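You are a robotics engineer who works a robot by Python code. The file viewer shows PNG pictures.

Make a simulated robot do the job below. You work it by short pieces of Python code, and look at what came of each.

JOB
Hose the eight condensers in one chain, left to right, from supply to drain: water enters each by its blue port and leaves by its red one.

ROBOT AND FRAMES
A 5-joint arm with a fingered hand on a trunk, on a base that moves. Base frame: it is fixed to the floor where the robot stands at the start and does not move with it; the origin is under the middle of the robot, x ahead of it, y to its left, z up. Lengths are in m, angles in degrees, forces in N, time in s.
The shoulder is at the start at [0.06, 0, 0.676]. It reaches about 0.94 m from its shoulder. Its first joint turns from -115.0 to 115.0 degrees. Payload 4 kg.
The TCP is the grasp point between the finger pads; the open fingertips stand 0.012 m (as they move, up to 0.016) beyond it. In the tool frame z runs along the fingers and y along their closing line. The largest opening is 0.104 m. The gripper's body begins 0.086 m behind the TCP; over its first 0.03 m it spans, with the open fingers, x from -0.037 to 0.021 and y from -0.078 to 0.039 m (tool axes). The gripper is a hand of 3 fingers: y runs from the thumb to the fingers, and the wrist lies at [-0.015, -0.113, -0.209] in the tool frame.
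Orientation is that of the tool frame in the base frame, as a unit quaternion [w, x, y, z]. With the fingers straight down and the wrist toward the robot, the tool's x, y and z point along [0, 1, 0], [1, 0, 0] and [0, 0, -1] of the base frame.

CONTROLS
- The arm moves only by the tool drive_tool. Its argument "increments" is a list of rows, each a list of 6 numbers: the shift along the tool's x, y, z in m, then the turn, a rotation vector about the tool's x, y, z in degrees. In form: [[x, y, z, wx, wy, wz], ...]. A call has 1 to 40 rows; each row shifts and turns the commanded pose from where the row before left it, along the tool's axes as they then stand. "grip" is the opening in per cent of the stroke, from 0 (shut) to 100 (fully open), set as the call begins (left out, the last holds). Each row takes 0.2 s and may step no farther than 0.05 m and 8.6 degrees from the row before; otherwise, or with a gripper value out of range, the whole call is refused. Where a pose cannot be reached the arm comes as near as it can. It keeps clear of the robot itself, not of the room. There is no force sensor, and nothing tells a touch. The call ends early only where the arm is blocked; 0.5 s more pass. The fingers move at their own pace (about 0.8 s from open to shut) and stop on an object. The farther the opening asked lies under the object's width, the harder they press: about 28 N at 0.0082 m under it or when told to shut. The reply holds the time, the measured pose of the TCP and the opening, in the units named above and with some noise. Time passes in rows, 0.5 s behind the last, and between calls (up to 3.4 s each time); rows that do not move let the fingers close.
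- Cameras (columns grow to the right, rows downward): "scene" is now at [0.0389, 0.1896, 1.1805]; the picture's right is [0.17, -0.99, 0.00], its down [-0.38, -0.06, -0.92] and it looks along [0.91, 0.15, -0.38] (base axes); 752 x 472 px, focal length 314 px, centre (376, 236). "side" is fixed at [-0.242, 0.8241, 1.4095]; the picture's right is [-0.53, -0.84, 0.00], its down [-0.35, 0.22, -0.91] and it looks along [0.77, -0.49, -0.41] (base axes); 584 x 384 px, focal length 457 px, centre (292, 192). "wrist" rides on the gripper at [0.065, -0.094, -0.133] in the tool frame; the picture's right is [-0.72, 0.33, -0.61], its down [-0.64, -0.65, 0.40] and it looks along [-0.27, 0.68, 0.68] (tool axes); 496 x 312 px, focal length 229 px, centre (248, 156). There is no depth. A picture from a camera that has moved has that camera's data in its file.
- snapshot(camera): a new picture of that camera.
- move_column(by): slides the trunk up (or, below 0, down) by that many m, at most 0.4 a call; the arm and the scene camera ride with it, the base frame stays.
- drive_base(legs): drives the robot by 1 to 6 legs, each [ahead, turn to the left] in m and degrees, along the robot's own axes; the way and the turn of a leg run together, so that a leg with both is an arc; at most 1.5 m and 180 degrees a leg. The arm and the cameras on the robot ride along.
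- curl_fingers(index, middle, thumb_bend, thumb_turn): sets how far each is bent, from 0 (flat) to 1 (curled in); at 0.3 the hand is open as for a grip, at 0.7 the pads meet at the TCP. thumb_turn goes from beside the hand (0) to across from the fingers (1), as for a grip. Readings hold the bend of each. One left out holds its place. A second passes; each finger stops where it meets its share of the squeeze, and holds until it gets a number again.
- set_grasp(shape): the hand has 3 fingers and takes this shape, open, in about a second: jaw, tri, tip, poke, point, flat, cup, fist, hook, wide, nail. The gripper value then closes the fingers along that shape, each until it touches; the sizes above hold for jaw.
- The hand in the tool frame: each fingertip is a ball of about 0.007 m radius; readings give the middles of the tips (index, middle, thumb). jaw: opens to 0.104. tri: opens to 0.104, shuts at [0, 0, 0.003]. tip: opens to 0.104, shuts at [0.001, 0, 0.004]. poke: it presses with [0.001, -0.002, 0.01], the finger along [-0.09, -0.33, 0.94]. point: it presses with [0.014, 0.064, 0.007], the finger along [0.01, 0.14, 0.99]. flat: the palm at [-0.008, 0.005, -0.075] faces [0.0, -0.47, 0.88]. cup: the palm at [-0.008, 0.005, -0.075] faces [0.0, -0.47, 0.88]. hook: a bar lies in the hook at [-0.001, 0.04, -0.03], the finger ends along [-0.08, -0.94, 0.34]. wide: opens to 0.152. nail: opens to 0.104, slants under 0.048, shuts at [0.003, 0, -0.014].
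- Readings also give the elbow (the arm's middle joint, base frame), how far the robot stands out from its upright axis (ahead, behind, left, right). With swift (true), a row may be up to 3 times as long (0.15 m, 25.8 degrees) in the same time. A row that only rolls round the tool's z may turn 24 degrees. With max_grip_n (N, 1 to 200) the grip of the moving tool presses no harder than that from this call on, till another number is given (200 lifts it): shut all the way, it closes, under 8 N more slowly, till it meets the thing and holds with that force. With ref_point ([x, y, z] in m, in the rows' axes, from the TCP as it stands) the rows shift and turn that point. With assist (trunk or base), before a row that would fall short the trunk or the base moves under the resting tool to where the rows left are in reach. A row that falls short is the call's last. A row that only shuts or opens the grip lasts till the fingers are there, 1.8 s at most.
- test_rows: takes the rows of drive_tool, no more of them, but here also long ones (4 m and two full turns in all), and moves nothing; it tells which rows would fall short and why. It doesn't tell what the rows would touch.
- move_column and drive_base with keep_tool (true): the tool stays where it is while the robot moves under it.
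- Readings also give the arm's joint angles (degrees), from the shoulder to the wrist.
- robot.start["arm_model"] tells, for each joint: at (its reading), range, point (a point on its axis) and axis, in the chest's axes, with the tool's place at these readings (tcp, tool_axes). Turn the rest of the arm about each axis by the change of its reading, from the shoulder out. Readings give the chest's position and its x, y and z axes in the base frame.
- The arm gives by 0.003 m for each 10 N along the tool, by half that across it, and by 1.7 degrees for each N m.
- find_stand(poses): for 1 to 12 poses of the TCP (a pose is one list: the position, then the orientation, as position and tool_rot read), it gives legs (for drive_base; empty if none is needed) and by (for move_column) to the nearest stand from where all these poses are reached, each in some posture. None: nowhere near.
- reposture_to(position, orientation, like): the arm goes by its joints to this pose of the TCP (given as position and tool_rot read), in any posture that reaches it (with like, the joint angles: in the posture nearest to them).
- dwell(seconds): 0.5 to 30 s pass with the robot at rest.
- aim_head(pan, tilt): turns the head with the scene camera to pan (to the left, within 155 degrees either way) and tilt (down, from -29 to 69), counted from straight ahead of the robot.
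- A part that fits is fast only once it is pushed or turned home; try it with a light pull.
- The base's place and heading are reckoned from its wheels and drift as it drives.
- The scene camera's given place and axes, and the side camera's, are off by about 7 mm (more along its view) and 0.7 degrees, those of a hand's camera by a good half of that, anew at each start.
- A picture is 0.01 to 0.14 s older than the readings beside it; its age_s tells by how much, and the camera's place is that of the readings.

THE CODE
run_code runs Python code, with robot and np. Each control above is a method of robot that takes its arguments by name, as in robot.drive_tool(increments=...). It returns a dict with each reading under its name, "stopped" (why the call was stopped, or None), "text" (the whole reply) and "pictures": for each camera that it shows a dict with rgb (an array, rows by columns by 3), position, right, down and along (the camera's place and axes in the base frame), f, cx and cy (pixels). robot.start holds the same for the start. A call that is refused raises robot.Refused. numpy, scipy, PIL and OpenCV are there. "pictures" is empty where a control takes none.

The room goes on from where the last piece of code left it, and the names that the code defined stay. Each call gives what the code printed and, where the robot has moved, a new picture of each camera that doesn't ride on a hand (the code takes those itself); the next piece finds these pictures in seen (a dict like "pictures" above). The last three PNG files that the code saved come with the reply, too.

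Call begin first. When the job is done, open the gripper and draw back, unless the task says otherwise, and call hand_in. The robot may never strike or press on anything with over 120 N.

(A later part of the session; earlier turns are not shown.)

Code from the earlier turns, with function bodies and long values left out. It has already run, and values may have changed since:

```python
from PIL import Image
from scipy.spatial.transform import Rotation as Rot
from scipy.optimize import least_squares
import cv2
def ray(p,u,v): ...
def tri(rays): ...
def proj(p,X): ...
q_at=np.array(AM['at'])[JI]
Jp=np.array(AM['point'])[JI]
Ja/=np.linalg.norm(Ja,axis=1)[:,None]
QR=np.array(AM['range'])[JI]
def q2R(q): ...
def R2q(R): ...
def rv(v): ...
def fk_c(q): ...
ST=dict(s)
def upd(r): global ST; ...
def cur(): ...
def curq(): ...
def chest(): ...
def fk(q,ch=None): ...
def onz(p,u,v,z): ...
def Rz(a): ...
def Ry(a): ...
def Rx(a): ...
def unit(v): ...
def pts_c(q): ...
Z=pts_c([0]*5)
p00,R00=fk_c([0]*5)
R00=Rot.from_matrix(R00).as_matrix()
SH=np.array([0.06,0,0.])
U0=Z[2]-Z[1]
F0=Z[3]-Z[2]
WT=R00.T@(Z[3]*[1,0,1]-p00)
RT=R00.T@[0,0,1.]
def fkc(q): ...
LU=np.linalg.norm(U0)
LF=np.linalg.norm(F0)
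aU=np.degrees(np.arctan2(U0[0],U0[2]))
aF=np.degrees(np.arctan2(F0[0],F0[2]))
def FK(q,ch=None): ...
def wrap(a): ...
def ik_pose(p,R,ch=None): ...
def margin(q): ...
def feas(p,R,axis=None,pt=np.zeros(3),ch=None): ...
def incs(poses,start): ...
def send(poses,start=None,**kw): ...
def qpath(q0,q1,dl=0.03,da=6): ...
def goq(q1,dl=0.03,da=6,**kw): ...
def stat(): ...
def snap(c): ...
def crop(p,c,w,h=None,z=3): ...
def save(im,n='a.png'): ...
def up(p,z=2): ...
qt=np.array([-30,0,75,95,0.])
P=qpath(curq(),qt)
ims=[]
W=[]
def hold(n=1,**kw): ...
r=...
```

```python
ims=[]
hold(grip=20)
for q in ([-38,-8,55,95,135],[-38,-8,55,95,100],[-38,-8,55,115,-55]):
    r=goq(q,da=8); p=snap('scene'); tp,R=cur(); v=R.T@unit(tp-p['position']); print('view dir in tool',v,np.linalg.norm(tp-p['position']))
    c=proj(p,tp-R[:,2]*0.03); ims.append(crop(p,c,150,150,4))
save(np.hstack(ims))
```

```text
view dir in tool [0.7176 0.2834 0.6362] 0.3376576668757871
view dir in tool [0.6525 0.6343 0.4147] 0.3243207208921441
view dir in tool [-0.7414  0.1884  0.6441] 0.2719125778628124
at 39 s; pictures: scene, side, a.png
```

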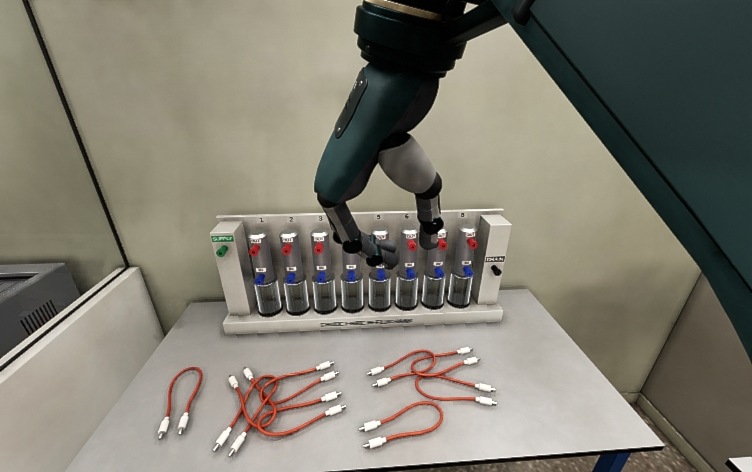

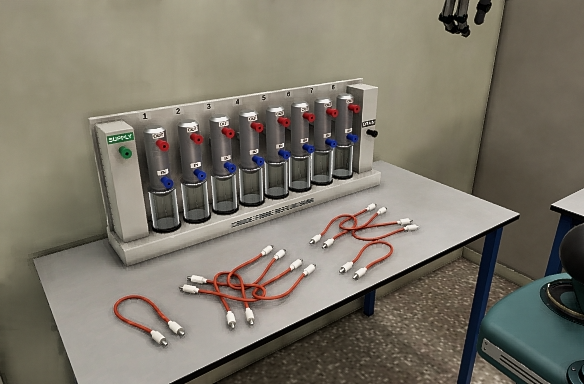

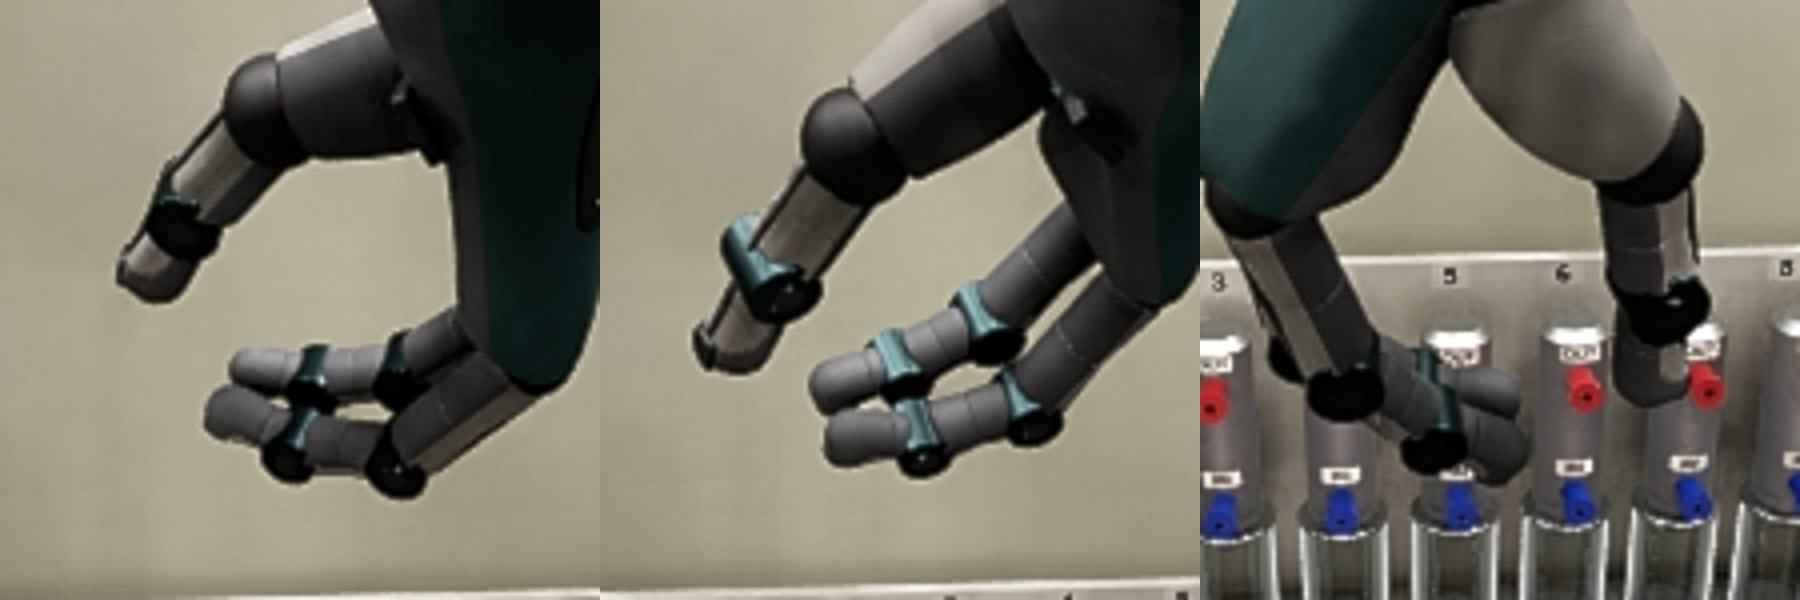

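```python
QH=np.array([0,-10,85,100,0.])
goq(QH,da=8)
def base(): return np.array(ST['robot x, y, heading'])
def drive_to(x,y,h,back=None):
    b=base(); d=np.array([x,y])-b[:2]; L=np.linalg.norm(d)
    if L<0.004: legs=[[0,float(wrap(h-b[2]))]]
    else:
        a=np.degrees(np.arctan2(d[1],d[0]))
        cf=abs(wrap(a-b[2]))+abs(wrap(h-a)); cb=abs(wrap(a+180-b[2]))+abs(wrap(h-a-180))
        if back is None: back=cb<cf
        if back: a+=180; L=-L
        legs=[[0,float(wrap(a-b[2]))],[float(L),0],[0,float(wrap(h-a))]]
    legs=[l for l in legs if abs(l[0])>0.002 or abs(l[1])>0.3]
    if legs: return upd(robot.drive_base(legs=legs))
r=drive_to(0.10,0.2,3); stat()
r=upd(robot.aim_head(pan=-10,tilt=40))
```

```text
t 49.4 p [0.4535 0.2269 1.2063] q [  0.3 -10.   85.  100.2  -0.3] gap 0.022 chest [0.1005, 0.1978, 0.9757] base [0.0953, 0.2008, 2.3]
at 51 s; pictures: scene, side
```

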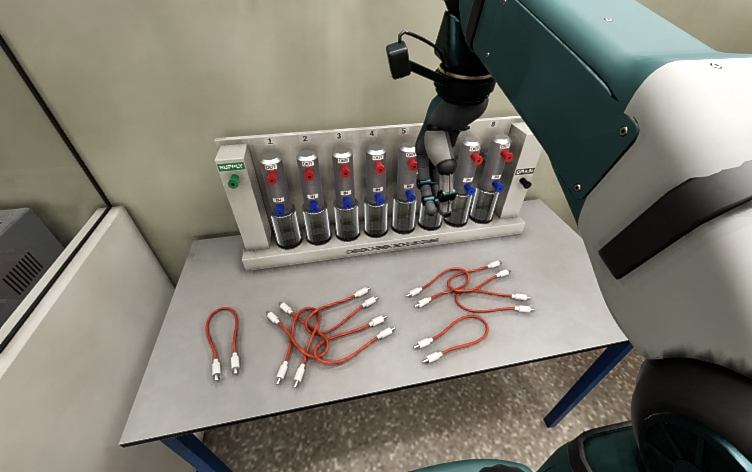

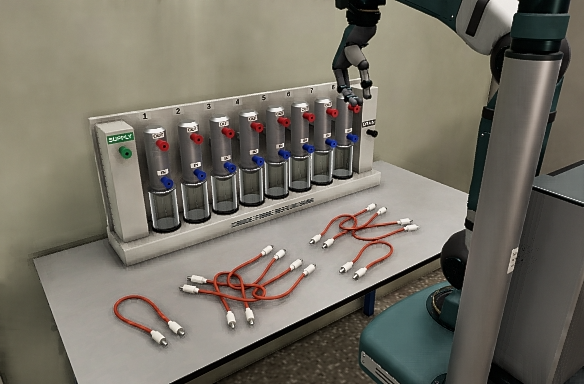

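```python
def q_from(p,th,roll,pt=np.zeros(3),ch=None):
    c,C=ch or chest(); az=np.degrees(np.arctan2(*(C.T@(p-c)-SH)[[1,0]]))
    for i in range(30):
        R=C@Rz(az)@Ry(th)@Rz(roll)@R00; w=C.T@(p-R@pt+R@WT-c)-SH; az=np.degrees(np.arctan2(w[1],w[0]))
    q,e,x=ik_pose(p-R@pt,R,ch); q[4]=roll
    return q,x
CAL=[]
def rec(cams=('wrist',),tag=''):
    out={}
    for c in cams:
        r=robot.snapshot(camera=c); p=dict(r['pictures'][c]); p['cam']=c
        st=r if 'position' in r else ST
        p['st']={k:v for k,v in st.items() if k not in('pictures','text')}; p['tag']=tag; out[c]=p
    return out
r=robot.snapshot(camera='wrist'); print(r.keys())
views=[((0.72,0.25,1.05),115,0),((0.72,0.25,1.0),115,80),((0.72,0.45,1.0),125,80),((0.70,0.55,1.03),120,30),((0.72,0.05,1.0),125,80),((0.73,-0.1,1.03),125,130),((0.74,0.15,0.98),140,90),((0.74,0.35,0.98),140,60)]
ims=[]
for p,th,ro in views:
    q,x=q_from(np.array(p),th,ro); print(q,x,margin(q))
    P=qpath(curq(),q); print(' max x',max(a[0][0] for a in P),'min z',min(a[0][2] for a in P))
    if margin(q)<2 or x>-0.01: continue
    goq(q); hold(2); o=rec(); CAL.append(o['wrist']); ims.append(o['wrist']['rgb']); stat()
ims+= [ims[0]*0]*(9-len(ims))
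save(np.vstack([np.hstack(ims[i:i+3]) for i in (0,3,6)]))
```

```text
dict_keys(['stopped', 'text', 'taken', 'pictures'])
[ -1.1376  -0.7868 118.8956  -3.1079   0.    ] -0.28058111251372403 17.21322211703621
 max x 0.7199766558783354 min z 1.0499983545055402
t 54.7 p [0.7211 0.2494 1.0512] q [ -0.9  -0.5 118.3  -2.6   0.1] gap 0.0221 chest [0.1005, 0.1979, 0.9757] base [0.0953, 0.2008, 2.4]
[  1.1328   4.287  129.7663 -19.0519  80.    ] -0.33540487425602955 17.233717094600536
 max x 0.7221472823616307 min z 0.9999965564718902
t 58.4 p [0.7197 0.2482 1.0004] q [  1.3   4.5 129.6 -19.2  79.7] gap 0.0221 chest [0.1005, 0.1978, 0.9757] base [0.0953, 0.2008, 2.4]
[-18.1683  11.1472 113.988   -0.1334  80.    ] -0.25702689660444905 29.147185067402994
 max x 0.7312567073346432 min z 0.9993891332494456
t 60.7 p [0.7205 0.4496 1.0009] q [-18.1  11.3 113.8  -0.2  80.1] gap 0.0221 chest [0.1005, 0.1979, 0.9757] base [0.0953, 0.2008, 2.4]
[-27.8184  13.8063 103.3612   2.8339  30.    ] -0.20884304742073728 31.806276800303678
 max x 0.7214066200338538 min z 1.0003177204341251
t 63.7 p [0.6999 0.5502 1.029 ] q [-27.8  13.9 103.6   2.3  29.9] gap 0.0221 chest [0.1005, 0.1979, 0.9757] base [0.0953, 0.2008, 2.4]
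[ 21.127    6.1203 120.4542  -1.5728  80.    ] -0.28822315969984746 24.120285771525374
 max x 0.7647710520074361 min z 0.9999976300263267
t 68.8 p [0.7215 0.051  1.0021] q [ 21.1   6.3 120.1  -1.3  79.9] gap 0.0221 chest [0.1005, 0.1978, 0.9757] base [0.0953, 0.2008, 2.4]
[ 31.733   13.0379 109.8028   2.1611 130.    ] -0.23757581051862509 31.037933216360848
 max x 0.7334605648909635 min z 1.0002745471404195
t 71.8 p [ 0.7309 -0.1018  1.0281] q [ 31.8  13.5 109.7   1.7 130. ] gap 0.0221 chest [0.1005, 0.1978, 0.9757] base [0.0953, 0.2008, 2.4]
[ 10.8231   9.9846 111.4082  18.6091  90.    ] -0.24496619298483746 27.984640483696843
 max x 0.7530290714996615 min z 0.9799944992236277
t 74.9 p [0.7388 0.1514 0.9809] q [ 10.8   9.8 111.6  18.4  90. ] gap 0.0221 chest [0.1005, 0.1978, 0.9757] base [0.0953, 0.2008, 2.4]
[ -8.4461  14.0384 103.8076  22.1557  60.    ] -0.21078556729718106 32.03842560004598
 max x 0.7486291503415883 min z 0.9799956140956871
t 77.6 p [0.7394 0.3489 0.9808] q [ -8.3  14.  103.6  22.6  59.9] gap 0.0221 chest [0.1005, 0.1979, 0.9757] base [0.0953, 0.2008, 2.4]
at 78 s; pictures: scene, side, a.png
```

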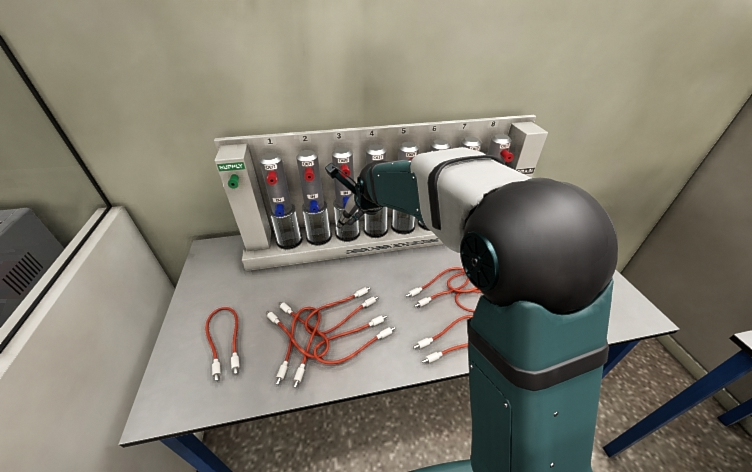

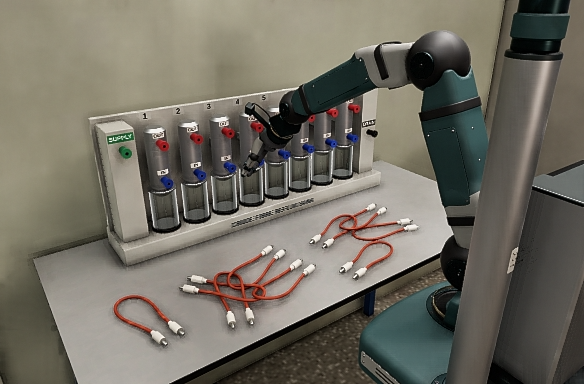

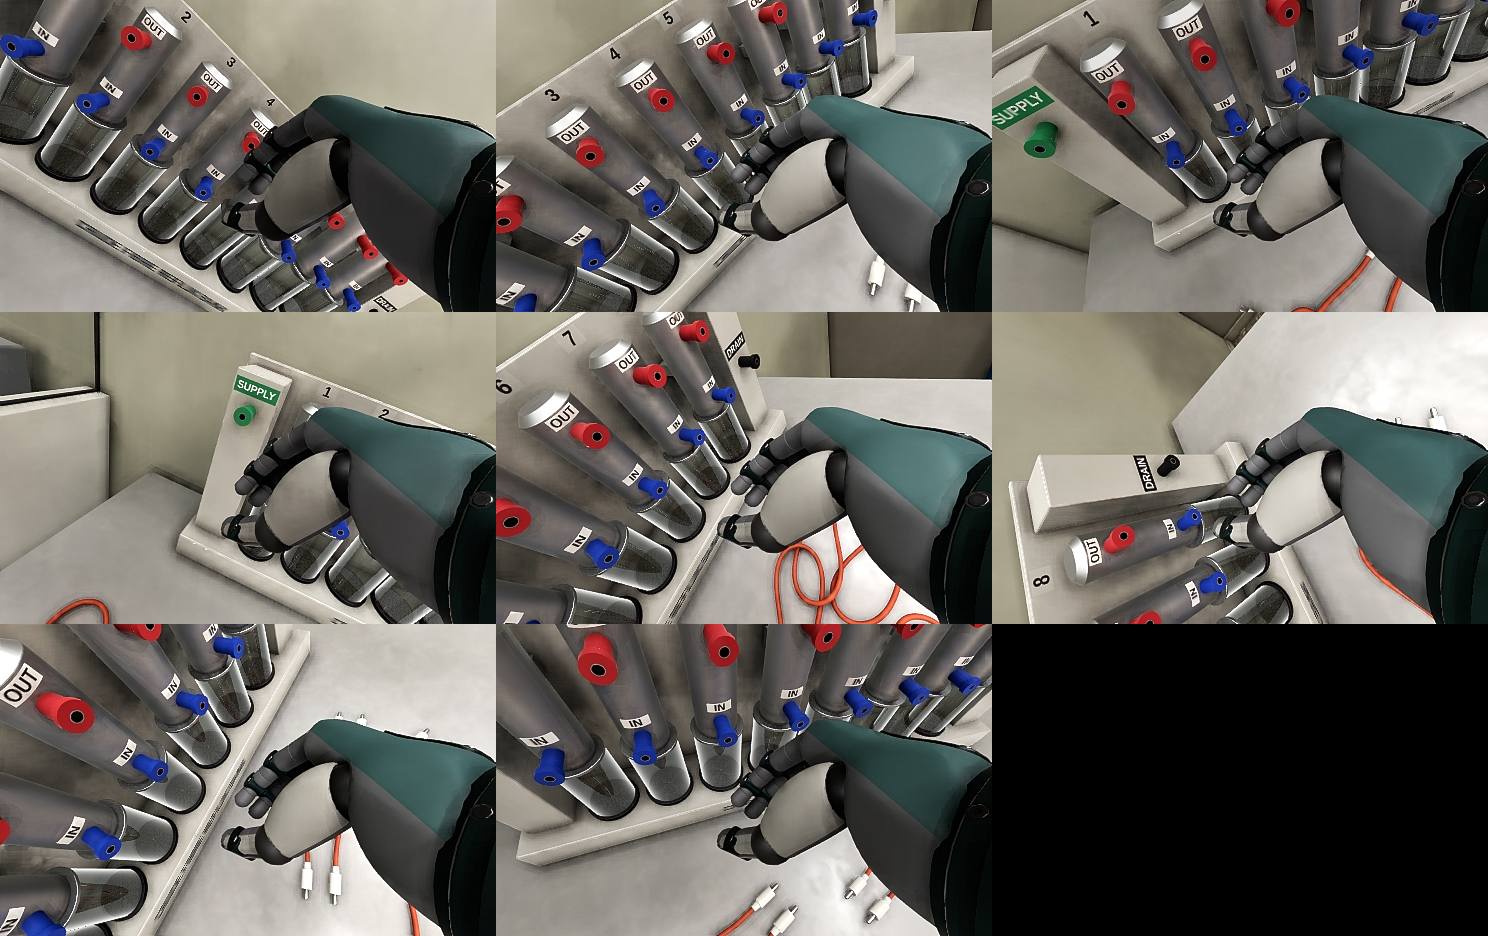

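```python
from scipy import ndimage as ndi
NAMES=['S']+['R%d'%i for i in range(1,9)]+['B%d'%i for i in range(1,9)]+['D']
def rack_pts(rp):
    x,y,zb,yaw,pitch,dz,xs,ys,zs,xd,yd,zd=rp
    L={}
    for i in range(1,9):
        L['B%d'%i]=[0,(4.5-i)*pitch,0];L['R%d'%i]=[0,(4.5-i)*pitch,dz]
    L['S']=[xs,ys,zs];L['D']=[xd,yd,zd]
    A=Rz(yaw); return {k:np.array([x,y,zb])+A@np.array(v) for k,v in L.items()},A
RP=np.array([0.843,0.2015,0.957,3.2,0.09,0.1,0,0.405,0.1,0,-0.405,0.0])
def colorness(rgb,k):
    f=rgb.astype(np.float32); R,G,B=f[...,0],f[...,1],f[...,2]
    if k[0]=='R': return R-0.5*(G+B)
    if k[0]=='B': return B-0.5*(G+R)
    if k[0]=='S': return G-0.5*(R+B)
    return f.mean(-1)
def patch(p,X,u,v,half,res,img=None):
    n=int(round(half/res)); g=np.arange(-n,n+1)*res
    G=X+g[None,:,None]*u+g[:,None,None]*v
    uv=proj(p,G).astype(np.float32)-0.5
    return cv2.remap(p['rgb'] if img is None else img,uv[...,0],uv[...,1],cv2.INTER_CUBIC,borderMode=cv2.BORDER_CONSTANT)
def find_port(p,k,X,A,search=0.01,res=0.00025):
    d=X-p['position']
    if d@p['along']<0.03: return None
    c=proj(p,X);H,W=p['rgb'].shape[:2]
    if not(6<c[0]<W-6 and 6<c[1]<H-6): return None
    u,v=-A[:,1],-A[:,2]; rt=0.0095
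    pa=patch(p,X,u,v,search+rt,res,colorness(p['rgb'],k))
    n=int(round(rt/res)); g=np.arange(-n,n+1)*res; rr=np.hypot(g[None],g[:,None])
    T=(rr>0.0048).astype(np.float32); M=(rr<=rt).astype(np.float32)
    pix=(d@p['along'])/p['f']/res; cs=abs(unit(d)@A[:,0])
    T=cv2.GaussianBlur(T,(0,0),0.5*pix/np.sqrt(cs),borderType=cv2.BORDER_REPLICATE)
    sc_=cv2.matchTemplate(pa,T,cv2.TM_CCOEFF_NORMED,mask=M); sc_=np.nan_to_num(sc_,nan=0,posinf=0,neginf=0)
    ring=((rr>0.006)&(rr<=rt)).astype(np.float32); lev=cv2.matchTemplate(pa,ring/ring.sum(),cv2.TM_CCORR)
    sc_=np.where(lev>25,sc_,0)
    j,i=np.unravel_index(np.argmax(sc_),sc_.shape); m=(sc_.shape[0]-1)/2
    if min(i,j)==0 or max(i,j)==2*m: return None
    Y=X+(i-m)*res*u+(j-m)*res*v
    return proj(p,Y),float(sc_[j,i]),Y,cs
PT,A=rack_pts(RP)
tiles=[]
for n,p in enumerate(CAL):
    p['obs']={}
    for k in NAMES[:-1]:
        o=find_port(p,k,PT[k],A,0.012)
        if o and o[1]>0.6:
            p['obs'][k]=o
            tiles.append(patch(p,o[2],-A[:,1],-A[:,2],0.016,0.00032))
    print(n,{k:(round(o[1],2),tuple(np.round(A.T@(o[2]-PT[k])*1000,1)[1:].tolist())) for k,o in p['obs'].items()})
def grid(t,n):
    t=list(t); t+=[t[0]*0]*(-len(t)%n); return np.vstack([np.hstack(t[i:i+n]) for i in range(0,len(t),n)])
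save(grid(tiles,14))
```

```text
0 {'R2': (0.97, (-6.2, -0.5)), 'R3': (0.97, (-2.0, -0.3)), 'B2': (0.98, (-6.5, 6.0)), 'B3': (0.97, (-2.2, 6.8)), 'B4': (0.97, (2.5, 7.2))}
1 {'R3': (0.97, (-10.8, -1.7)), 'R4': (0.97, (-6.0, -1.2)), 'R5': (0.96, (-1.0, -1.0)), 'R6': (0.97, (4.3, -0.5)), 'B3': (0.97, (-11.0, 5.8)), 'B4': (0.96, (-6.2, 6.2)), 'B5': (0.95, (-1.0, 7.0)), 'B6': (0.94, (4.3, 7.5)), 'B7': (0.92, (9.8, 8.0))}
2 {'S': (0.97, (-11.5, -1.5)), 'R1': (0.96, (-6.3, -1.0)), 'R2': (0.96, (-0.5, -0.5)), 'R3': (0.96, (5.5, 0.0)), 'B1': (0.96, (-6.7, 7.8)), 'B2': (0.96, (-0.7, 8.5)), 'B3': (0.94, (5.5, 9.2))}
3 {'S': (0.97, (2.5, 1.0)), 'B2': (0.96, (11.5, 9.5))}
4 {'R6': (0.97, (-10.0, -1.5)), 'R7': (0.96, (-5.0, -0.8)), 'R8': (0.96, (0.5, -0.3)), 'B6': (0.97, (-10.2, 6.0)), 'B7': (0.96, (-5.0, 7.0)), 'B8': (0.91, (0.5, 7.8))}
5 {}
6 {'R5': (0.95, (-7.5, -1.5)), 'B5': (0.96, (-8.0, 8.2)), 'B6': (0.94, (-0.8, 9.5)), 'B7': (0.91, (7.3, 10.5))}
7 {'R2': (0.95, (-6.2, 0.5)), 'R3': (0.95, (1.0, 0.8)), 'R4': (0.95, (9.0, 1.2)), 'B2': (0.95, (-6.5, 10.8)), 'B3': (0.95, (1.0, 11.5))}
at 78 s; pictures: a.png
```

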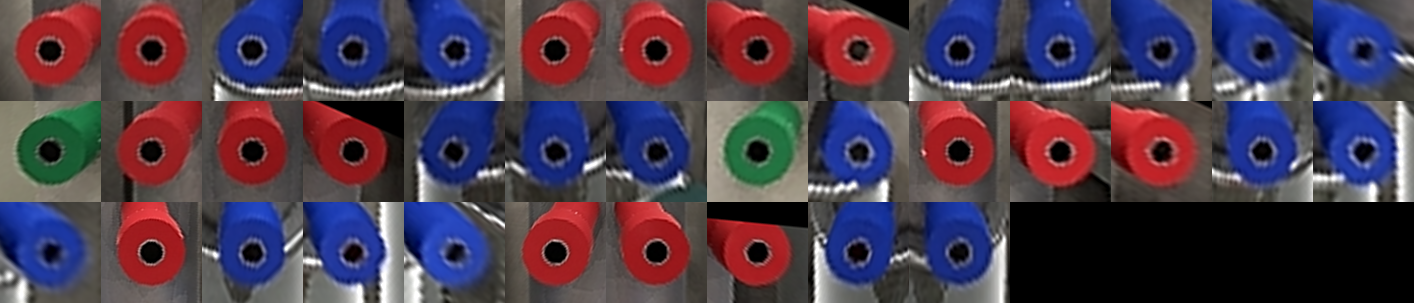

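```python
OFF={'wrist':np.zeros(6),'scene':np.zeros(6),'side':np.zeros(6)}
def camR(p): return Rot.from_matrix(np.array([p['right'],p['down'],p['along']]).T).as_matrix()
def corr(p,off=None,extra=None,B=None):
    """corrected camera; B=(x,y,yaw) odometry->world"""
    off=OFF[p['cam']] if off is None else off
    if extra is not None: off=off+extra
    if '_R' not in p: p['_R']=camR(p)
    R=p['_R']; pos=p['position']+R@off[:3]; R=R@rv(off[3:])
    if B is not None and p['cam']!='side':
        Q=Rz(B[2]); pos=Q@pos+[B[0],B[1],0]; R=Q@R
    return dict(position=pos,right=R[:,0],down=R[:,1],along=R[:,2],f=p['f'],cx=p['cx'],cy=p['cy'],rgb=p['rgb'],cam=p['cam'])
def detect_all(p,search,thr=0.85,B=None):
    PT,A=rack_pts(RP); c=corr(p,B=B); p['obs']={}
    for k in NAMES[:-1]:
        o=find_port(c,k,PT[k],A,search)
        if o and o[1]>thr and o[3]>0.3: p['obs'][k]=o
def bundle(CAL):
    global RP
    cams=list(OFF); n=len(CAL)
    x0=np.concatenate([RP]+[OFF[c] for c in cams]+[np.zeros(6*n)])
    def res(x,show=False):
        PT,A=rack_pts(x[:12]); out=[(x[9:12]-[x[6],-x[7],0])/0.0001,(x[6:9]-[0,0.405,0.1])/0.01]
        for i,c in enumerate(cams): out.append(x[12+6*i:18+6*i]/([0.005]*3+[0.01]*3))
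        for j,p in enumerate(CAL):
            i=cams.index(p['cam']); e=x[30+6*j:36+6*j]
            out.append(e/([0.0003]*3+[0.001]*3))
            c=corr(p,x[12+6*i:18+6*i],e); ks=list(p['obs'])
            if ks:
                d=proj(c,np.array([PT[k] for k in ks]))-np.array([p['obs'][k][0] for k in ks]); out.append(d.ravel()/0.2)
                if show: print(j,p['cam'],len(ks),'rms %.2f'%np.sqrt((d**2).mean()),np.round(e*1000,1))
        return np.concatenate(out)
    so=least_squares(res,x0,loss='soft_l1',f_scale=2,x_scale='jac'); x=so.x; res(x,True)
    sd=np.sqrt(np.diag(np.linalg.inv(so.jac.T@so.jac)))
    RP=x[:12].copy(); print('RP',RP,'\nsd',sd[:12])
    for i,c in enumerate(cams): OFF[c]=x[12+6*i:18+6*i].copy(); print(c,OFF[c],sd[12+6*i:18+6*i])
bundle(CAL)
for p in CAL: detect_all(p,0.004)
bundle(CAL)
```

```text
0 wrist 5 rms 0.07 [ 0.1 -0.1  0.   0.6  0.4  0. ]
1 wrist 9 rms 0.06 [-0.1  0.3 -0.  -0.6 -0.3 -1. ]
2 wrist 7 rms 0.05 [-0.1 -0.1 -0.3  0.3 -0.5  0.4]
3 wrist 2 rms 0.07 [-0.2  0.2  0.1 -0.7 -0.7  0.3]
4 wrist 6 rms 0.08 [-0.2  0.2 -0.  -0.2 -0.3 -0.5]
6 wrist 4 rms 0.09 [ 0.3 -0.3 -0.1  0.4  0.8  1. ]
7 wrist 5 rms 0.09 [ 0.2 -0.1  0.4  0.2  0.7 -0.2]
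RP [ 0.8558  0.1977  0.9515  3.4192  0.0919  0.1     0.0007  0.4141  0.0996  0.0007 -0.4141  0.    ] 
sd [0.0012 0.0004 0.0008 0.0688 0.0002 0.0003 0.001  0.001  0.0005 0.001  0.001  0.0001]
wrist [-0.0007  0.0027 -0.0073 -0.0049  0.0021  0.0032] [0.0006 0.0006 0.0008 0.0015 0.0014 0.0011]
scene [-0. -0. -0.  0.  0.  0.] [0.005 0.005 0.005 0.01  0.01  0.01 ]
side [ 0.  0. -0. -0. -0.  0.] [0.005 0.005 0.005 0.01  0.01  0.01 ]
0 wrist 11 rms 0.06 [ 0.  -0.2  0.   0.9 -0.2 -0.5]
1 wrist 11 rms 0.06 [-0.1  0.3 -0.  -0.3 -0.1 -1.1]
2 wrist 9 rms 0.06 [-0.1 -0.1 -0.2  0.6 -0.1  0.7]
3 wrist 2 rms 0.07 [-0.2  0.2  0.1 -0.8 -0.7  0.3]
4 wrist 8 rms 0.12 [-0.   0.1 -0.1 -0.2 -0.2 -0.1]
5 wrist 3 rms 0.05 [-0.1  0.2 -0.1 -0.9 -0.5  0.1]
6 wrist 5 rms 0.09 [ 0.5 -0.5 -0.1  0.2  0.9  1.2]
7 wrist 9 rms 0.07 [ 0.1 -0.1  0.6  0.3  1.1 -0.5]
RP [ 0.8552  0.1976  0.9514  3.4255  0.0919  0.0999  0.0005  0.4136  0.0997  0.0005 -0.4136 -0.    ] 
sd [0.0011 0.0003 0.0007 0.0563 0.0002 0.0002 0.0009 0.0009 0.0005 0.0009 0.001  0.0001]
wrist [-0.0004  0.0033 -0.0073 -0.0041  0.0014  0.0032] [0.0005 0.0004 0.0008 0.0009 0.0009 0.0008]
scene [-0. -0. -0. -0.  0. -0.] [0.005 0.005 0.005 0.01  0.01  0.01 ]
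side [ 0. -0.  0.  0. -0.  0.] [0.005 0.005 0.005 0.01  0.01  0.01 ]
at 78 s; pictures: none, as the robot has not moved
```

```python
views=[((0.74,0.35,1.0),145,-20),((0.74,0.25,1.0),135,-70),((0.74,0.25,1.10),100,-100),((0.74,0.2,1.12),95,-20),((0.74,0.15,1.12),95,70),((0.74,0.1,1.05),115,150),((0.78,0.1,1.02),145,90),((0.78,-0.17,0.98),145,100),((0.62,0.1,1.02),135,90)]
ims=[]
for p,th,ro in views:
    q,x=q_from(np.array(p),th,ro)
    P=qpath(curq(),q); mx=max(a[0][0] for a in P)
    print(q,x,margin(q),mx)
    if margin(q)<2 or x>-0.01 or mx>0.81: continue
    goq(q); hold(2); o=rec(); CAL.append(o['wrist']); ims.append(o['wrist']['rgb']); detect_all(CAL[-1],0.005)
goq([35,-10,100,80,0]); hold(2)
CAL.append(rec(['side'])['side']); detect_all(CAL[-1],0.025,0.7)
for pan,tilt in [(-10,40),(-30,20),(15,25),(-15,55)]:
    upd(robot.aim_head(pan=pan,tilt=tilt)); hold(2); CAL.append(rec(['scene'])['scene']); detect_all(CAL[-1],0.02,0.75)
bundle(CAL)
upd(robot.aim_head(pan=-10,tilt=45))
```

```text
[-11.8893  18.8879  88.4373  37.6765 -20.    ] -0.14834582233713234 36.88793620476491 0.7400167768383825
[ -5.2717  10.1353 105.2419  19.6247 -70.    ] -0.21707652581944625 28.13533208090439 0.7416476268322573
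[  -6.19     -0.4759  124.2369  -23.7606 -100.    ] -0.307081729744909 17.52411774734714 0.7530967618332111
[  2.6253  -3.0023 121.7722 -23.7698 -20.    ] -0.2947445690633025 14.997714381386494 0.7399727073213106
[ 11.1209  -0.2176 125.9473 -30.7296  70.    ] -0.3157491276469363 17.782381944833233 0.7426398194841537
[ 12.6567   4.0499 125.4364 -14.485  150.    ] -0.3131510430686834 21.563629006159857 0.7444578265053301
[14.8045 16.6798 93.2756 35.0466 90.    ] -0.16698695595265345 34.679754361236526 0.7832702976580999
[ 35.8084  33.9089  74.3522  36.7408 100.    ] -0.09976167649866008 51.90888043359372 0.79686957935419
[ 18.9881 -12.3807 131.413   15.9698  90.    ] -0.34400479054538796 5.619250906485448 0.7837212652764304
0 wrist 11 rms 0.06 [ 0.1 -0.1 -0.2  0.3  0.1 -0.3]
1 wrist 11 rms 0.06 [-0.   0.5 -0.1 -0.7  0.2 -0.8]
2 wrist 9 rms 0.07 [-0.  -0.  -0.4  0.4 -0.1  0.8]
3 wrist 2 rms 0.08 [-0.1  0.3  0.  -1.2 -0.4  0.4]
4 wrist 8 rms 0.12 [-0.   0.1 -0.2 -0.6 -0.2  0.1]
5 wrist 3 rms 0.08 [-0.2  0.3 -0.1 -1.3 -0.6  0.2]
6 wrist 5 rms 0.11 [ 0.4 -0.5 -0.2  0.2  0.6  1.6]
7 wrist 9 rms 0.07 [ 0.1 -0.2  0.4  0.4  1.2 -0.1]
8 wrist 4 rms 0.06 [ 0.2 -0.  -0.1  0.3  0.5  0.6]
9 wrist 6 rms 0.06 [-0.3  0.   0.   0.2 -0.8  0.8]
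10 wrist 11 rms 0.07 [-0.1 -0.4  0.1  0.8 -0.7 -0.7]
11 wrist 7 rms 0.10 [ 0.2 -0.1 -0.1  0.9  0.3 -1.5]
12 wrist 2 rms 0.13 [-0.1 -0.2 -0.   0.7 -0.1  0.1]
13 wrist 8 rms 0.08 [-0.1  0.3  0.6 -1.  -0.2 -0.5]
14 wrist 6 rms 0.07 [-0.1  0.2 -0.2 -0.5 -0.6 -0.2]
15 wrist 2 rms 0.06 [ 0.1 -0.4  0.2  1.   0.4  0.2]
16 wrist 8 rms 0.08 [-0.1  0.1  0.5 -0.2  0.4 -0.9]
17 side 11 rms 0.03 [-0. -0.  0. -0. -0.  0.]
18 scene 8 rms 0.04 [-0.   0.   0.  -0.1 -0.   0.1]
19 scene 10 rms 0.06 [-0.  -0.   0.  -0.  -0.   0.2]
20 scene 13 rms 0.05 [ 0.   0.   0.  -0.1  0.  -0. ]
21 scene 13 rms 0.05 [-0.  -0.  -0.   0.2  0.  -0.3]
RP [ 0.8562  0.1976  0.9508  3.4269  0.092   0.1     0.      0.4141  0.1     0.     -0.4141  0.    ] 
sd [0.0004 0.0001 0.0003 0.0278 0.0001 0.0001 0.0004 0.0004 0.0002 0.0004 0.0004 0.0001]
wrist [-0.0007  0.0032 -0.0064 -0.0033  0.0011  0.0029] [0.0002 0.0002 0.0003 0.0005 0.0005 0.0004]
scene [-0.0028 -0.0005 -0.0001 -0.0037  0.006   0.0017] [0.0007 0.0009 0.0006 0.0011 0.0009 0.0007]
side [-0.0011 -0.0009  0.0009 -0.0006 -0.003   0.0006] [0.004  0.0038 0.0018 0.003  0.0032 0.0022]
at 121 s; pictures: scene, side
```

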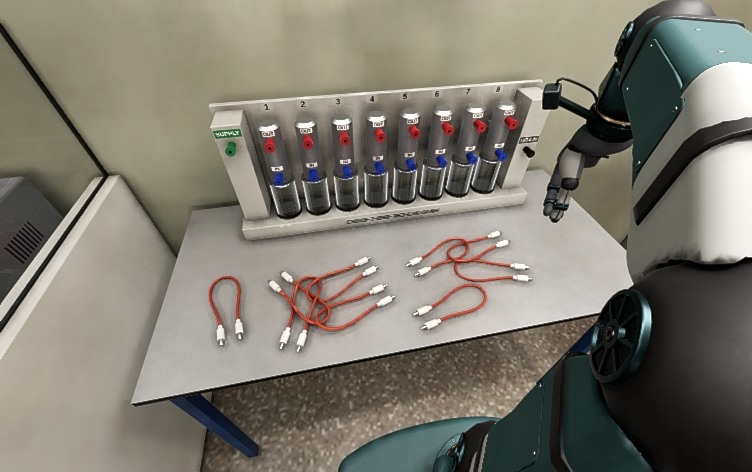

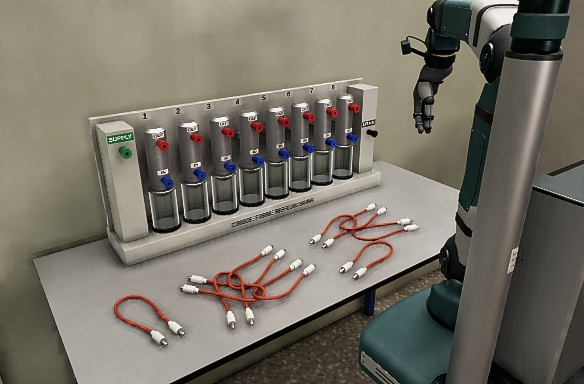

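```python
PT,A=rack_pts(RP); NA=A[:,0].copy()
CAMT=np.array([0.065,-0.094,-0.133])
TB=[]
def ortho(c,X,half,res,z=None):
    X=np.array(X,float); return patch(c,X,np.array([0,-1,0.]),np.array([-1,0,0.]),half,res)
ims=[]
for p,th,ro in [((0.52,0.10,0.84),170,90),((0.56,0.02,0.88),170,90),((0.55,0.25,0.84),170,0),((0.52,0.40,0.87),170,60),((0.50,0.55,0.86),165,40)]:
    q,x=q_from(np.array(p),th,ro); P=qpath(curq(),q); print(q,x,margin(q),min(a[0][2] for a in P))
    if margin(q)<2 or x>-0.01: continue
    goq(q); hold(2); o=rec(); TB.append(o['wrist']); ims.append(o['wrist']['rgb'])
save(up(grid(ims,2),1.5))
```

```text
[ 23.397    3.0456 136.0297  30.9254  90.    ] -0.36849740824725324 10.970283713417189 0.8399993469333749
[ 31.2893   8.0042 121.6303  40.3663  90.    ] -0.29403997486325684 25.369674647392955 0.8407564700937955
[ -2.6972  12.0112 122.5035  35.486    0.    ] -0.29838602121505264 24.496483704812718 0.8399999283845865
[-21.3418   7.4713 123.5872  38.9424  60.    ] -0.3038120165960854 23.412762538389615 0.8415717998141546
[-39.4303  18.4365 110.5338  36.0308  40.    ] -0.24092990165697098 36.43653121851077 0.8600007708016687
at 137 s; pictures: scene, side, a.png
```

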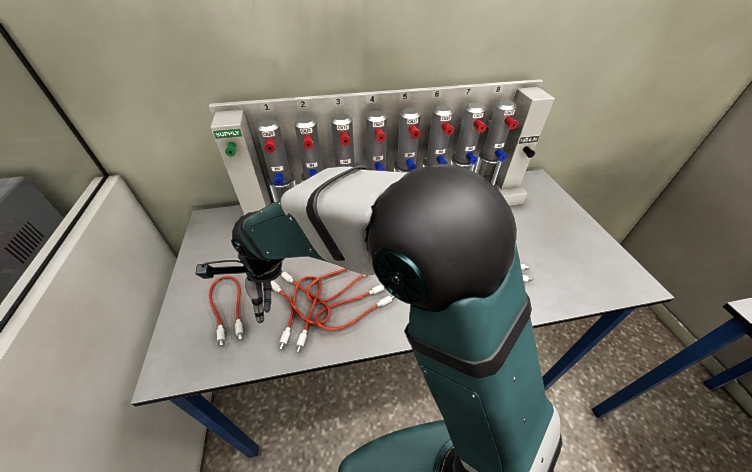

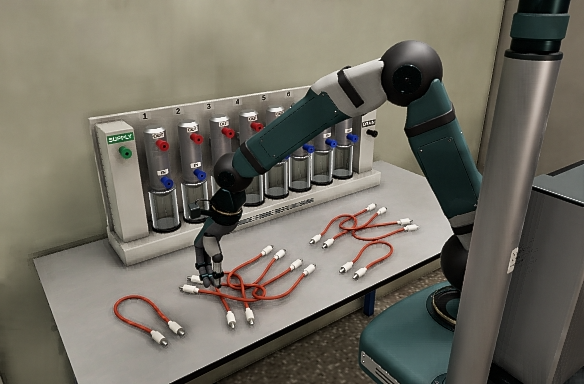

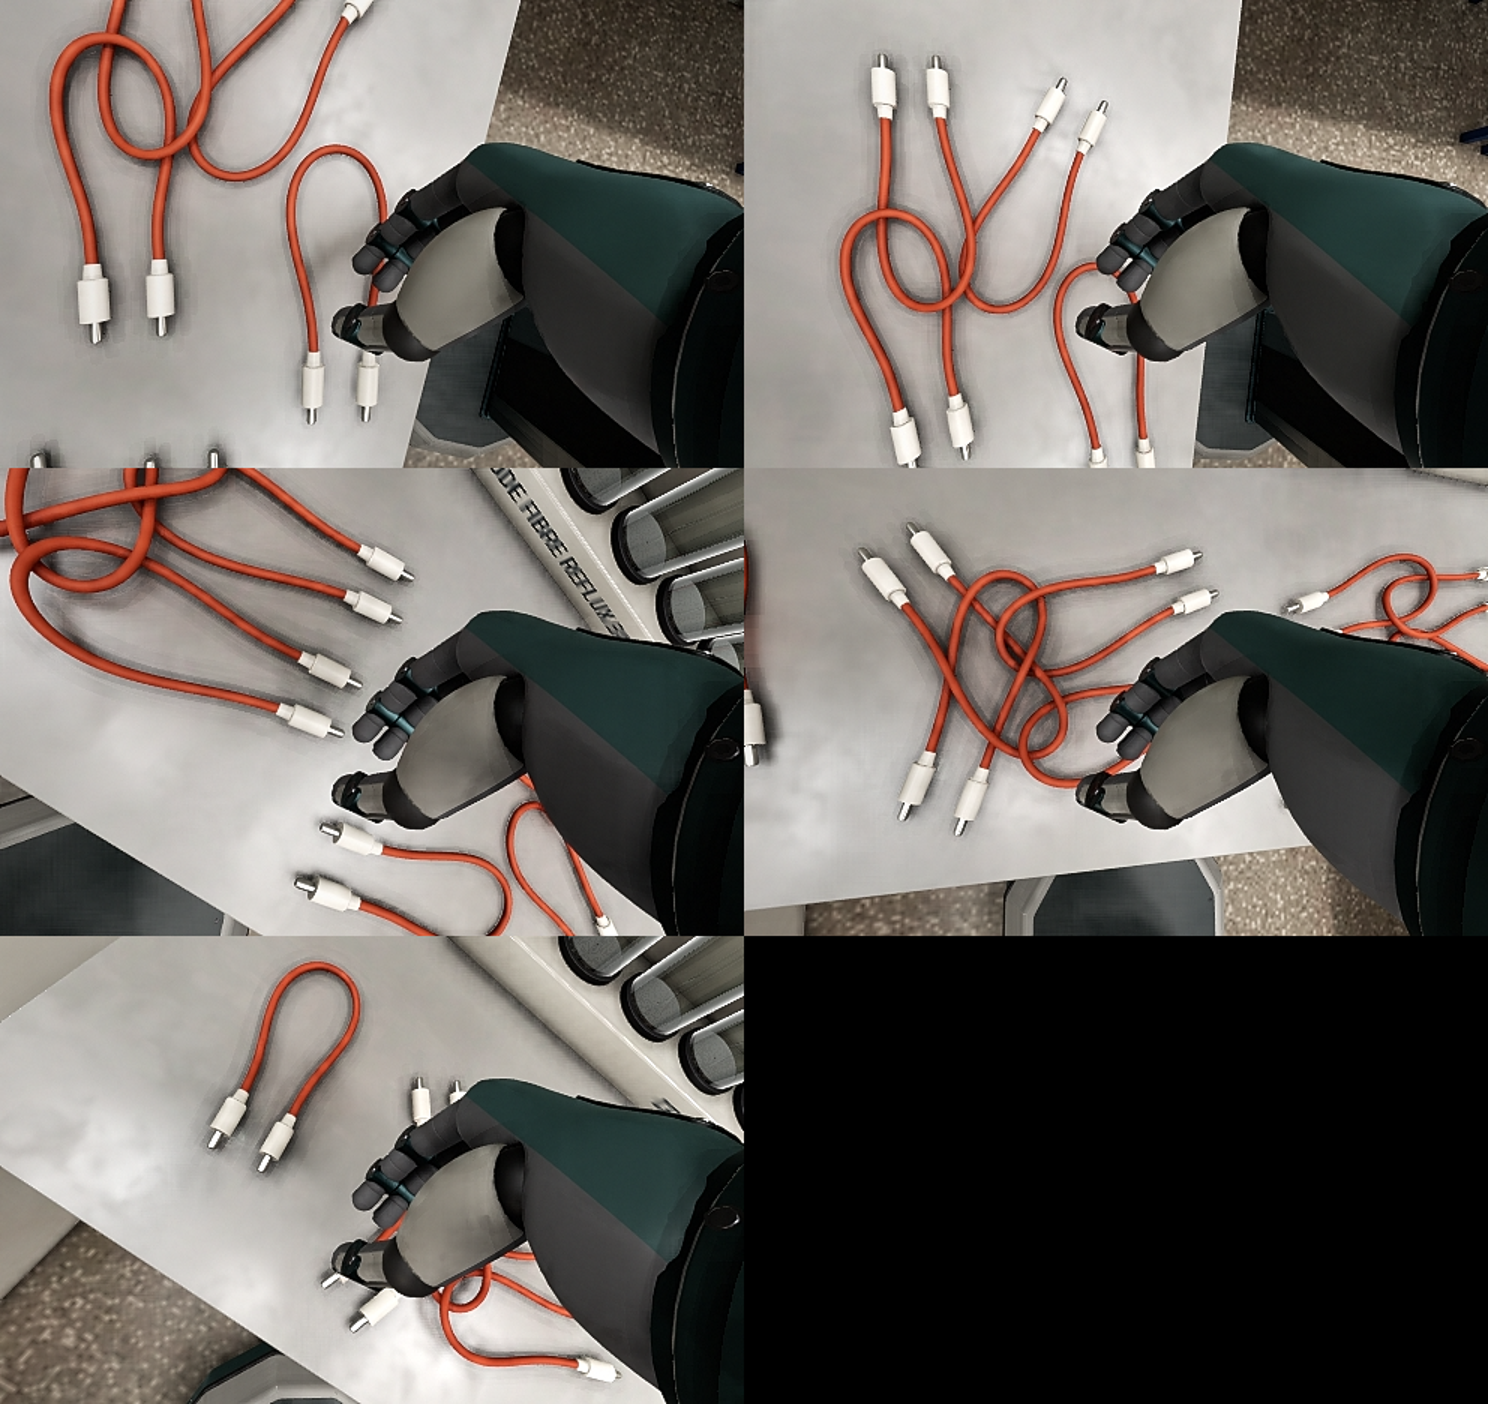

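```python
c0,c1,c2=[corr(p) for p in TB[:3]]
X,e=tri([ray(c0,94/1.5,302/1.5),ray(c1,(905-744)/1.5,438/1.5)]); print(X,e)
X2,e=tri([ray(c0,160/1.5,295/1.5),ray(c1,(960-744)/1.5,421/1.5)]); print(X2,e)
X3,e=tri([ray(c0,312/1.5,388/1.5),ray(c2,352/1.5,(838-468)/1.5)]); print(X3,e)
X4,e=tri([ray(c0,368/1.5,386/1.5),ray(c2,331/1.5,(895-468)/1.5)]); print(X4,e)
ims=[ortho(c0,(X+X2)/2,0.05,0.0002),ortho(c0,(X3+X4)/2,0.05,0.0002),ortho(c2,(X3+X4)/2,0.05,0.0002)]
save(np.hstack(ims))
```

```text
[0.6799 0.1741 0.7523] [0.0001, 0.0001]
[0.6414 0.1566 0.7531] [0.0006, 0.0006]
[0.5185 0.1885 0.7575] [0.0007, 0.0007]
[0.4796 0.1753 0.7602] [0.0005, 0.0005]
at 137 s; pictures: a.png
```

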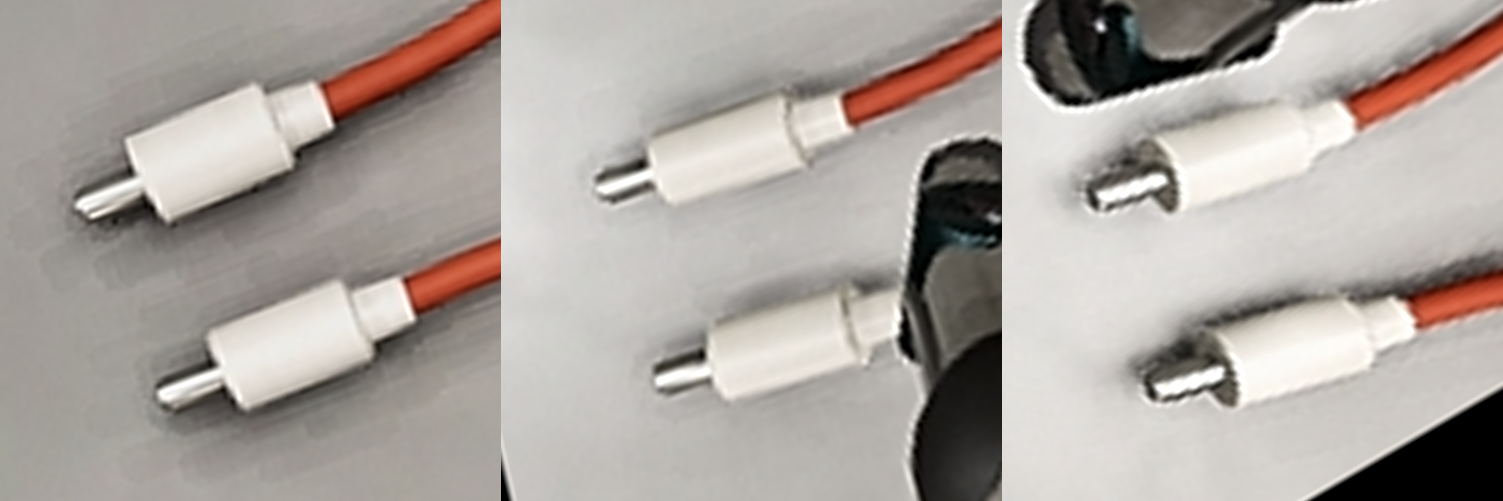

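```python
DIM=dict(R=0.0085,L=0.029,Rn=0.0058,Rn2=0.005,Ln=0.010,Rs=0.004,Ls=0.015)
def nrm(v): return v/np.linalg.norm(v,axis=-1,keepdims=True)
def contours(c,C,a,D=None):
    """C: (N,3) body centre, a: (N,3) axis toward tip. returns points (N,M,3), outward dirs, tangents, kind (M)"""
    D=D or DIM; o=c['position']; d=o-C; h=(d*a).sum(-1,keepdims=True); e1=d-h*a; dist=np.linalg.norm(e1,axis=-1,keepdims=True); e1=e1/dist; e2=np.cross(a,e1)
    P=[];N=[];T=[];K=[]
    def side(s0,s1,r0,r1,n,k):
        for sg in (1,-1):
            for t in np.linspace(0,1,n):
                r=r0+(r1-r0)*t; ca=r/dist; n_=ca*e1+sg*np.sqrt(1-ca**2)*e2
                P.append(C+a*(s0+(s1-s0)*t)+r*n_);N.append(n_);T.append(a);K.append(k)
    def rim(s0,r,sgn,angs,k):
        vis=np.sign(sgn*(h-s0))   # face visible -> silhouette is the far half
        for an in angs:
            n_=-vis*np.cos(an)*e1+np.sin(an)*e2
            P.append(C+a*s0+r*n_);N.append(sgn*a);T.append(np.cross(a,n_));K.append(k)
    L=D['L']/2
    side(-L+.0015,L-.0015,D['R'],D['R'],10,0)
    rim(L,D['R'],1,np.radians([-65,-50,-38,38,50,65]),0); rim(L,D['R'],1,np.radians([-20,0,20]),3)
    rim(-L,D['R'],-1,np.radians([-70,-55,55,70]),0)
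    side(-L-.004,-L-D['Ln']+.001,D['Rn'],D['Rn2'],3,0)
    s0=-L-D['Ln']
    for an in np.radians([-40,-20,0,20,40]):
        n_=np.cos(an)*e1+np.sin(an)*e2; P.append(C+a*s0+0.0042*n_);N.append(-a);T.append(np.cross(a,n_));K.append(2)
    side(L+.004,L+D['Ls']-.003,D['Rs'],D['Rs'],4,1)
    rim(L+D['Ls'],D['Rs']*0.65,1,np.radians([-40,0,40]),1)
    return np.stack(P,1),np.stack(N,1),np.stack(T,1),np.array(K)
def feat(c,sig):
    key=('f',sig)
    if key not in c:
        f=c['rgb'].astype(np.float32); w=f.min(-1)+0.0; w=0.5*(f[...,1]+f.min(-1))+1.0*np.clip(f[...,0]-f[...,2],-12,12)
        if sig>0: w=cv2.GaussianBlur(w,(0,0),sig)
        c[key]=w
    return c[key]
def samp(img,uv): return cv2.remap(img,(uv[...,0]-0.5).astype(np.float32),(uv[...,1]-0.5).astype(np.float32),cv2.INTER_LINEAR,borderMode=cv2.BORDER_REPLICATE)
def pscore(c,C,a,sig,D=None,occ=None):
    P,N,T,K=contours(c,C,a,D); uv=proj(c,P); t=nrm(proj(c,P+T*1e-4)-uv); n=np.stack([t[...,1],-t[...,0]],-1)
    n*=np.sign((n*(proj(c,P+N*1e-4)-uv)).sum(-1,keepdims=True))
    w=feat(c,sig); st=max(0.6,sig); g=samp(w,uv-n*st)-samp(w,uv+n*st)
    g=np.where((K==1),np.abs(g)*0.5,g); g=np.where(K==3,np.abs(g)*0.3,g)
    sc_=np.sign(g)*np.log1p(np.abs(g)/25); sc_=np.maximum(sc_,-0.2)
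    if occ is not None: sc_=sc_*occ
    return sc_.sum(1)
def fit_plug(cams,C0,a0,sp=(0.003,0.003,0.003),sa=(8,8),wts=None,prior=None,n=300,it=14,occ=None,seed=0,axes=None):
    """sp: sd along a, along horizontal normal, along the third; sa: sd of the two tilts (deg)"""
    rng=np.random.default_rng(seed); a0=unit(a0)
    if axes is None: u=unit(np.cross([0,0,1.],a0))
    else: u=unit(axes-a0*(axes@a0))
    v=np.cross(a0,u); Bm=np.array([a0,u,v])
    sd0=np.array([*sp,*np.radians(sa)])+1e-9; mu=np.zeros(5); cov=np.diag(sd0**2); wts=wts or [1]*len(cams)
    def mk(x): return C0+x[:,:3]@Bm,nrm(a0+x[:,3:4]*u+x[:,4:5]*v)
    for i in range(it):
        x=rng.multivariate_normal(mu,cov,n*(3 if i<2 else 1)); C,a=mk(x); sig=[1.5,1.2,1.0,0.8][i] if i<4 else 0.5
        sc_=sum(w*pscore(c,C,a,sig,occ=None if occ is None else occ[j]) for j,(w,c) in enumerate(zip(wts,cams)))-0.5*((x/sd0)**2).sum(1)*0.5
        if prior: sc_=sc_-prior(C,a)
        el=x[np.argsort(-sc_)[:30]]; mu=el.mean(0); cov=np.cov(el.T)*1.3+np.diag((sd0*0.01)**2)
    C,a=mk(mu[None]); return C[0],a[0],[round(float(pscore(c,C,a,0.5)[0]),1) for c in cams]
def overlay(c,C,a,half=0.04,size=400,marks=()):
    uv0=proj(c,C); z=(C-c['position'])@c['along']; hp=half*c['f']/z; k=size/(2*hp)
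    M=np.array([[k,0,size/2-k*(uv0[0]-0.5)-0.5],[0,k,size/2-k*(uv0[1]-0.5)-0.5]])
    im=cv2.warpAffine(c['rgb'],M,(size,size),flags=cv2.INTER_CUBIC)
    def tp(X): return ((proj(c,X)-uv0)*k+size/2-0.5)
    if a is not None:
        P,N,T,K=contours(c,C[None],a[None])
        for q in tp(P[0]): cv2.circle(im,(int(q[0]*16),int(q[1]*16)),20,(0,220,0),-1,cv2.LINE_AA,4)
    for X in marks:
        q=tp(X); cv2.drawMarker(im,(int(round(q[0])),int(round(q[1]))),(255,255,0),cv2.MARKER_CROSS,9,1)
    return im
def azv(d,el=0): return np.array([np.cos(np.radians(d))*np.cos(np.radians(el)),np.sin(np.radians(d))*np.cos(np.radians(el)),np.sin(np.radians(el))])
def azel(a): return np.round([np.degrees(np.arctan2(a[1],a[0])),np.degrees(np.arcsin(a[2]))],1)
c3,c4=corr(TB[3]),corr(TB[4]); cs=corr(CAL[21]); cd=corr(CAL[17])
FT=[];ims=[]
for X_,az,cams in [(X,112,[c0,c1,cs]),(X2,112,[c0,c1,cs]),(X3,105,[c0,c2,cs]),(X4,103,[c0,c2,cs])]:
    C,a,sc_=fit_plug(cams,np.array([X_[0],X_[1],0.757]),azv(az),sa=(6,3)); print(C,azel(a),sc_); FT.append((C,a,cams)); ims+=[overlay(c,C,a,size=300) for c in cams]
save(grid(ims,6))
```

```text
[0.6778 0.1715 0.7575] [113.3  -1.2] [44.5, 45.9, 41.8]
[0.6399 0.1555 0.7577] [112.2  -1. ] [44.3, 43.5, 44.9]
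[0.5178 0.1858 0.758 ] [110.9   3.7] [27.6, 20.7, 42.7]
[0.479  0.1743 0.758 ] [108.3   3.3] [24.5, 26.4, 46.1]
at 137 s; pictures: a.png
```

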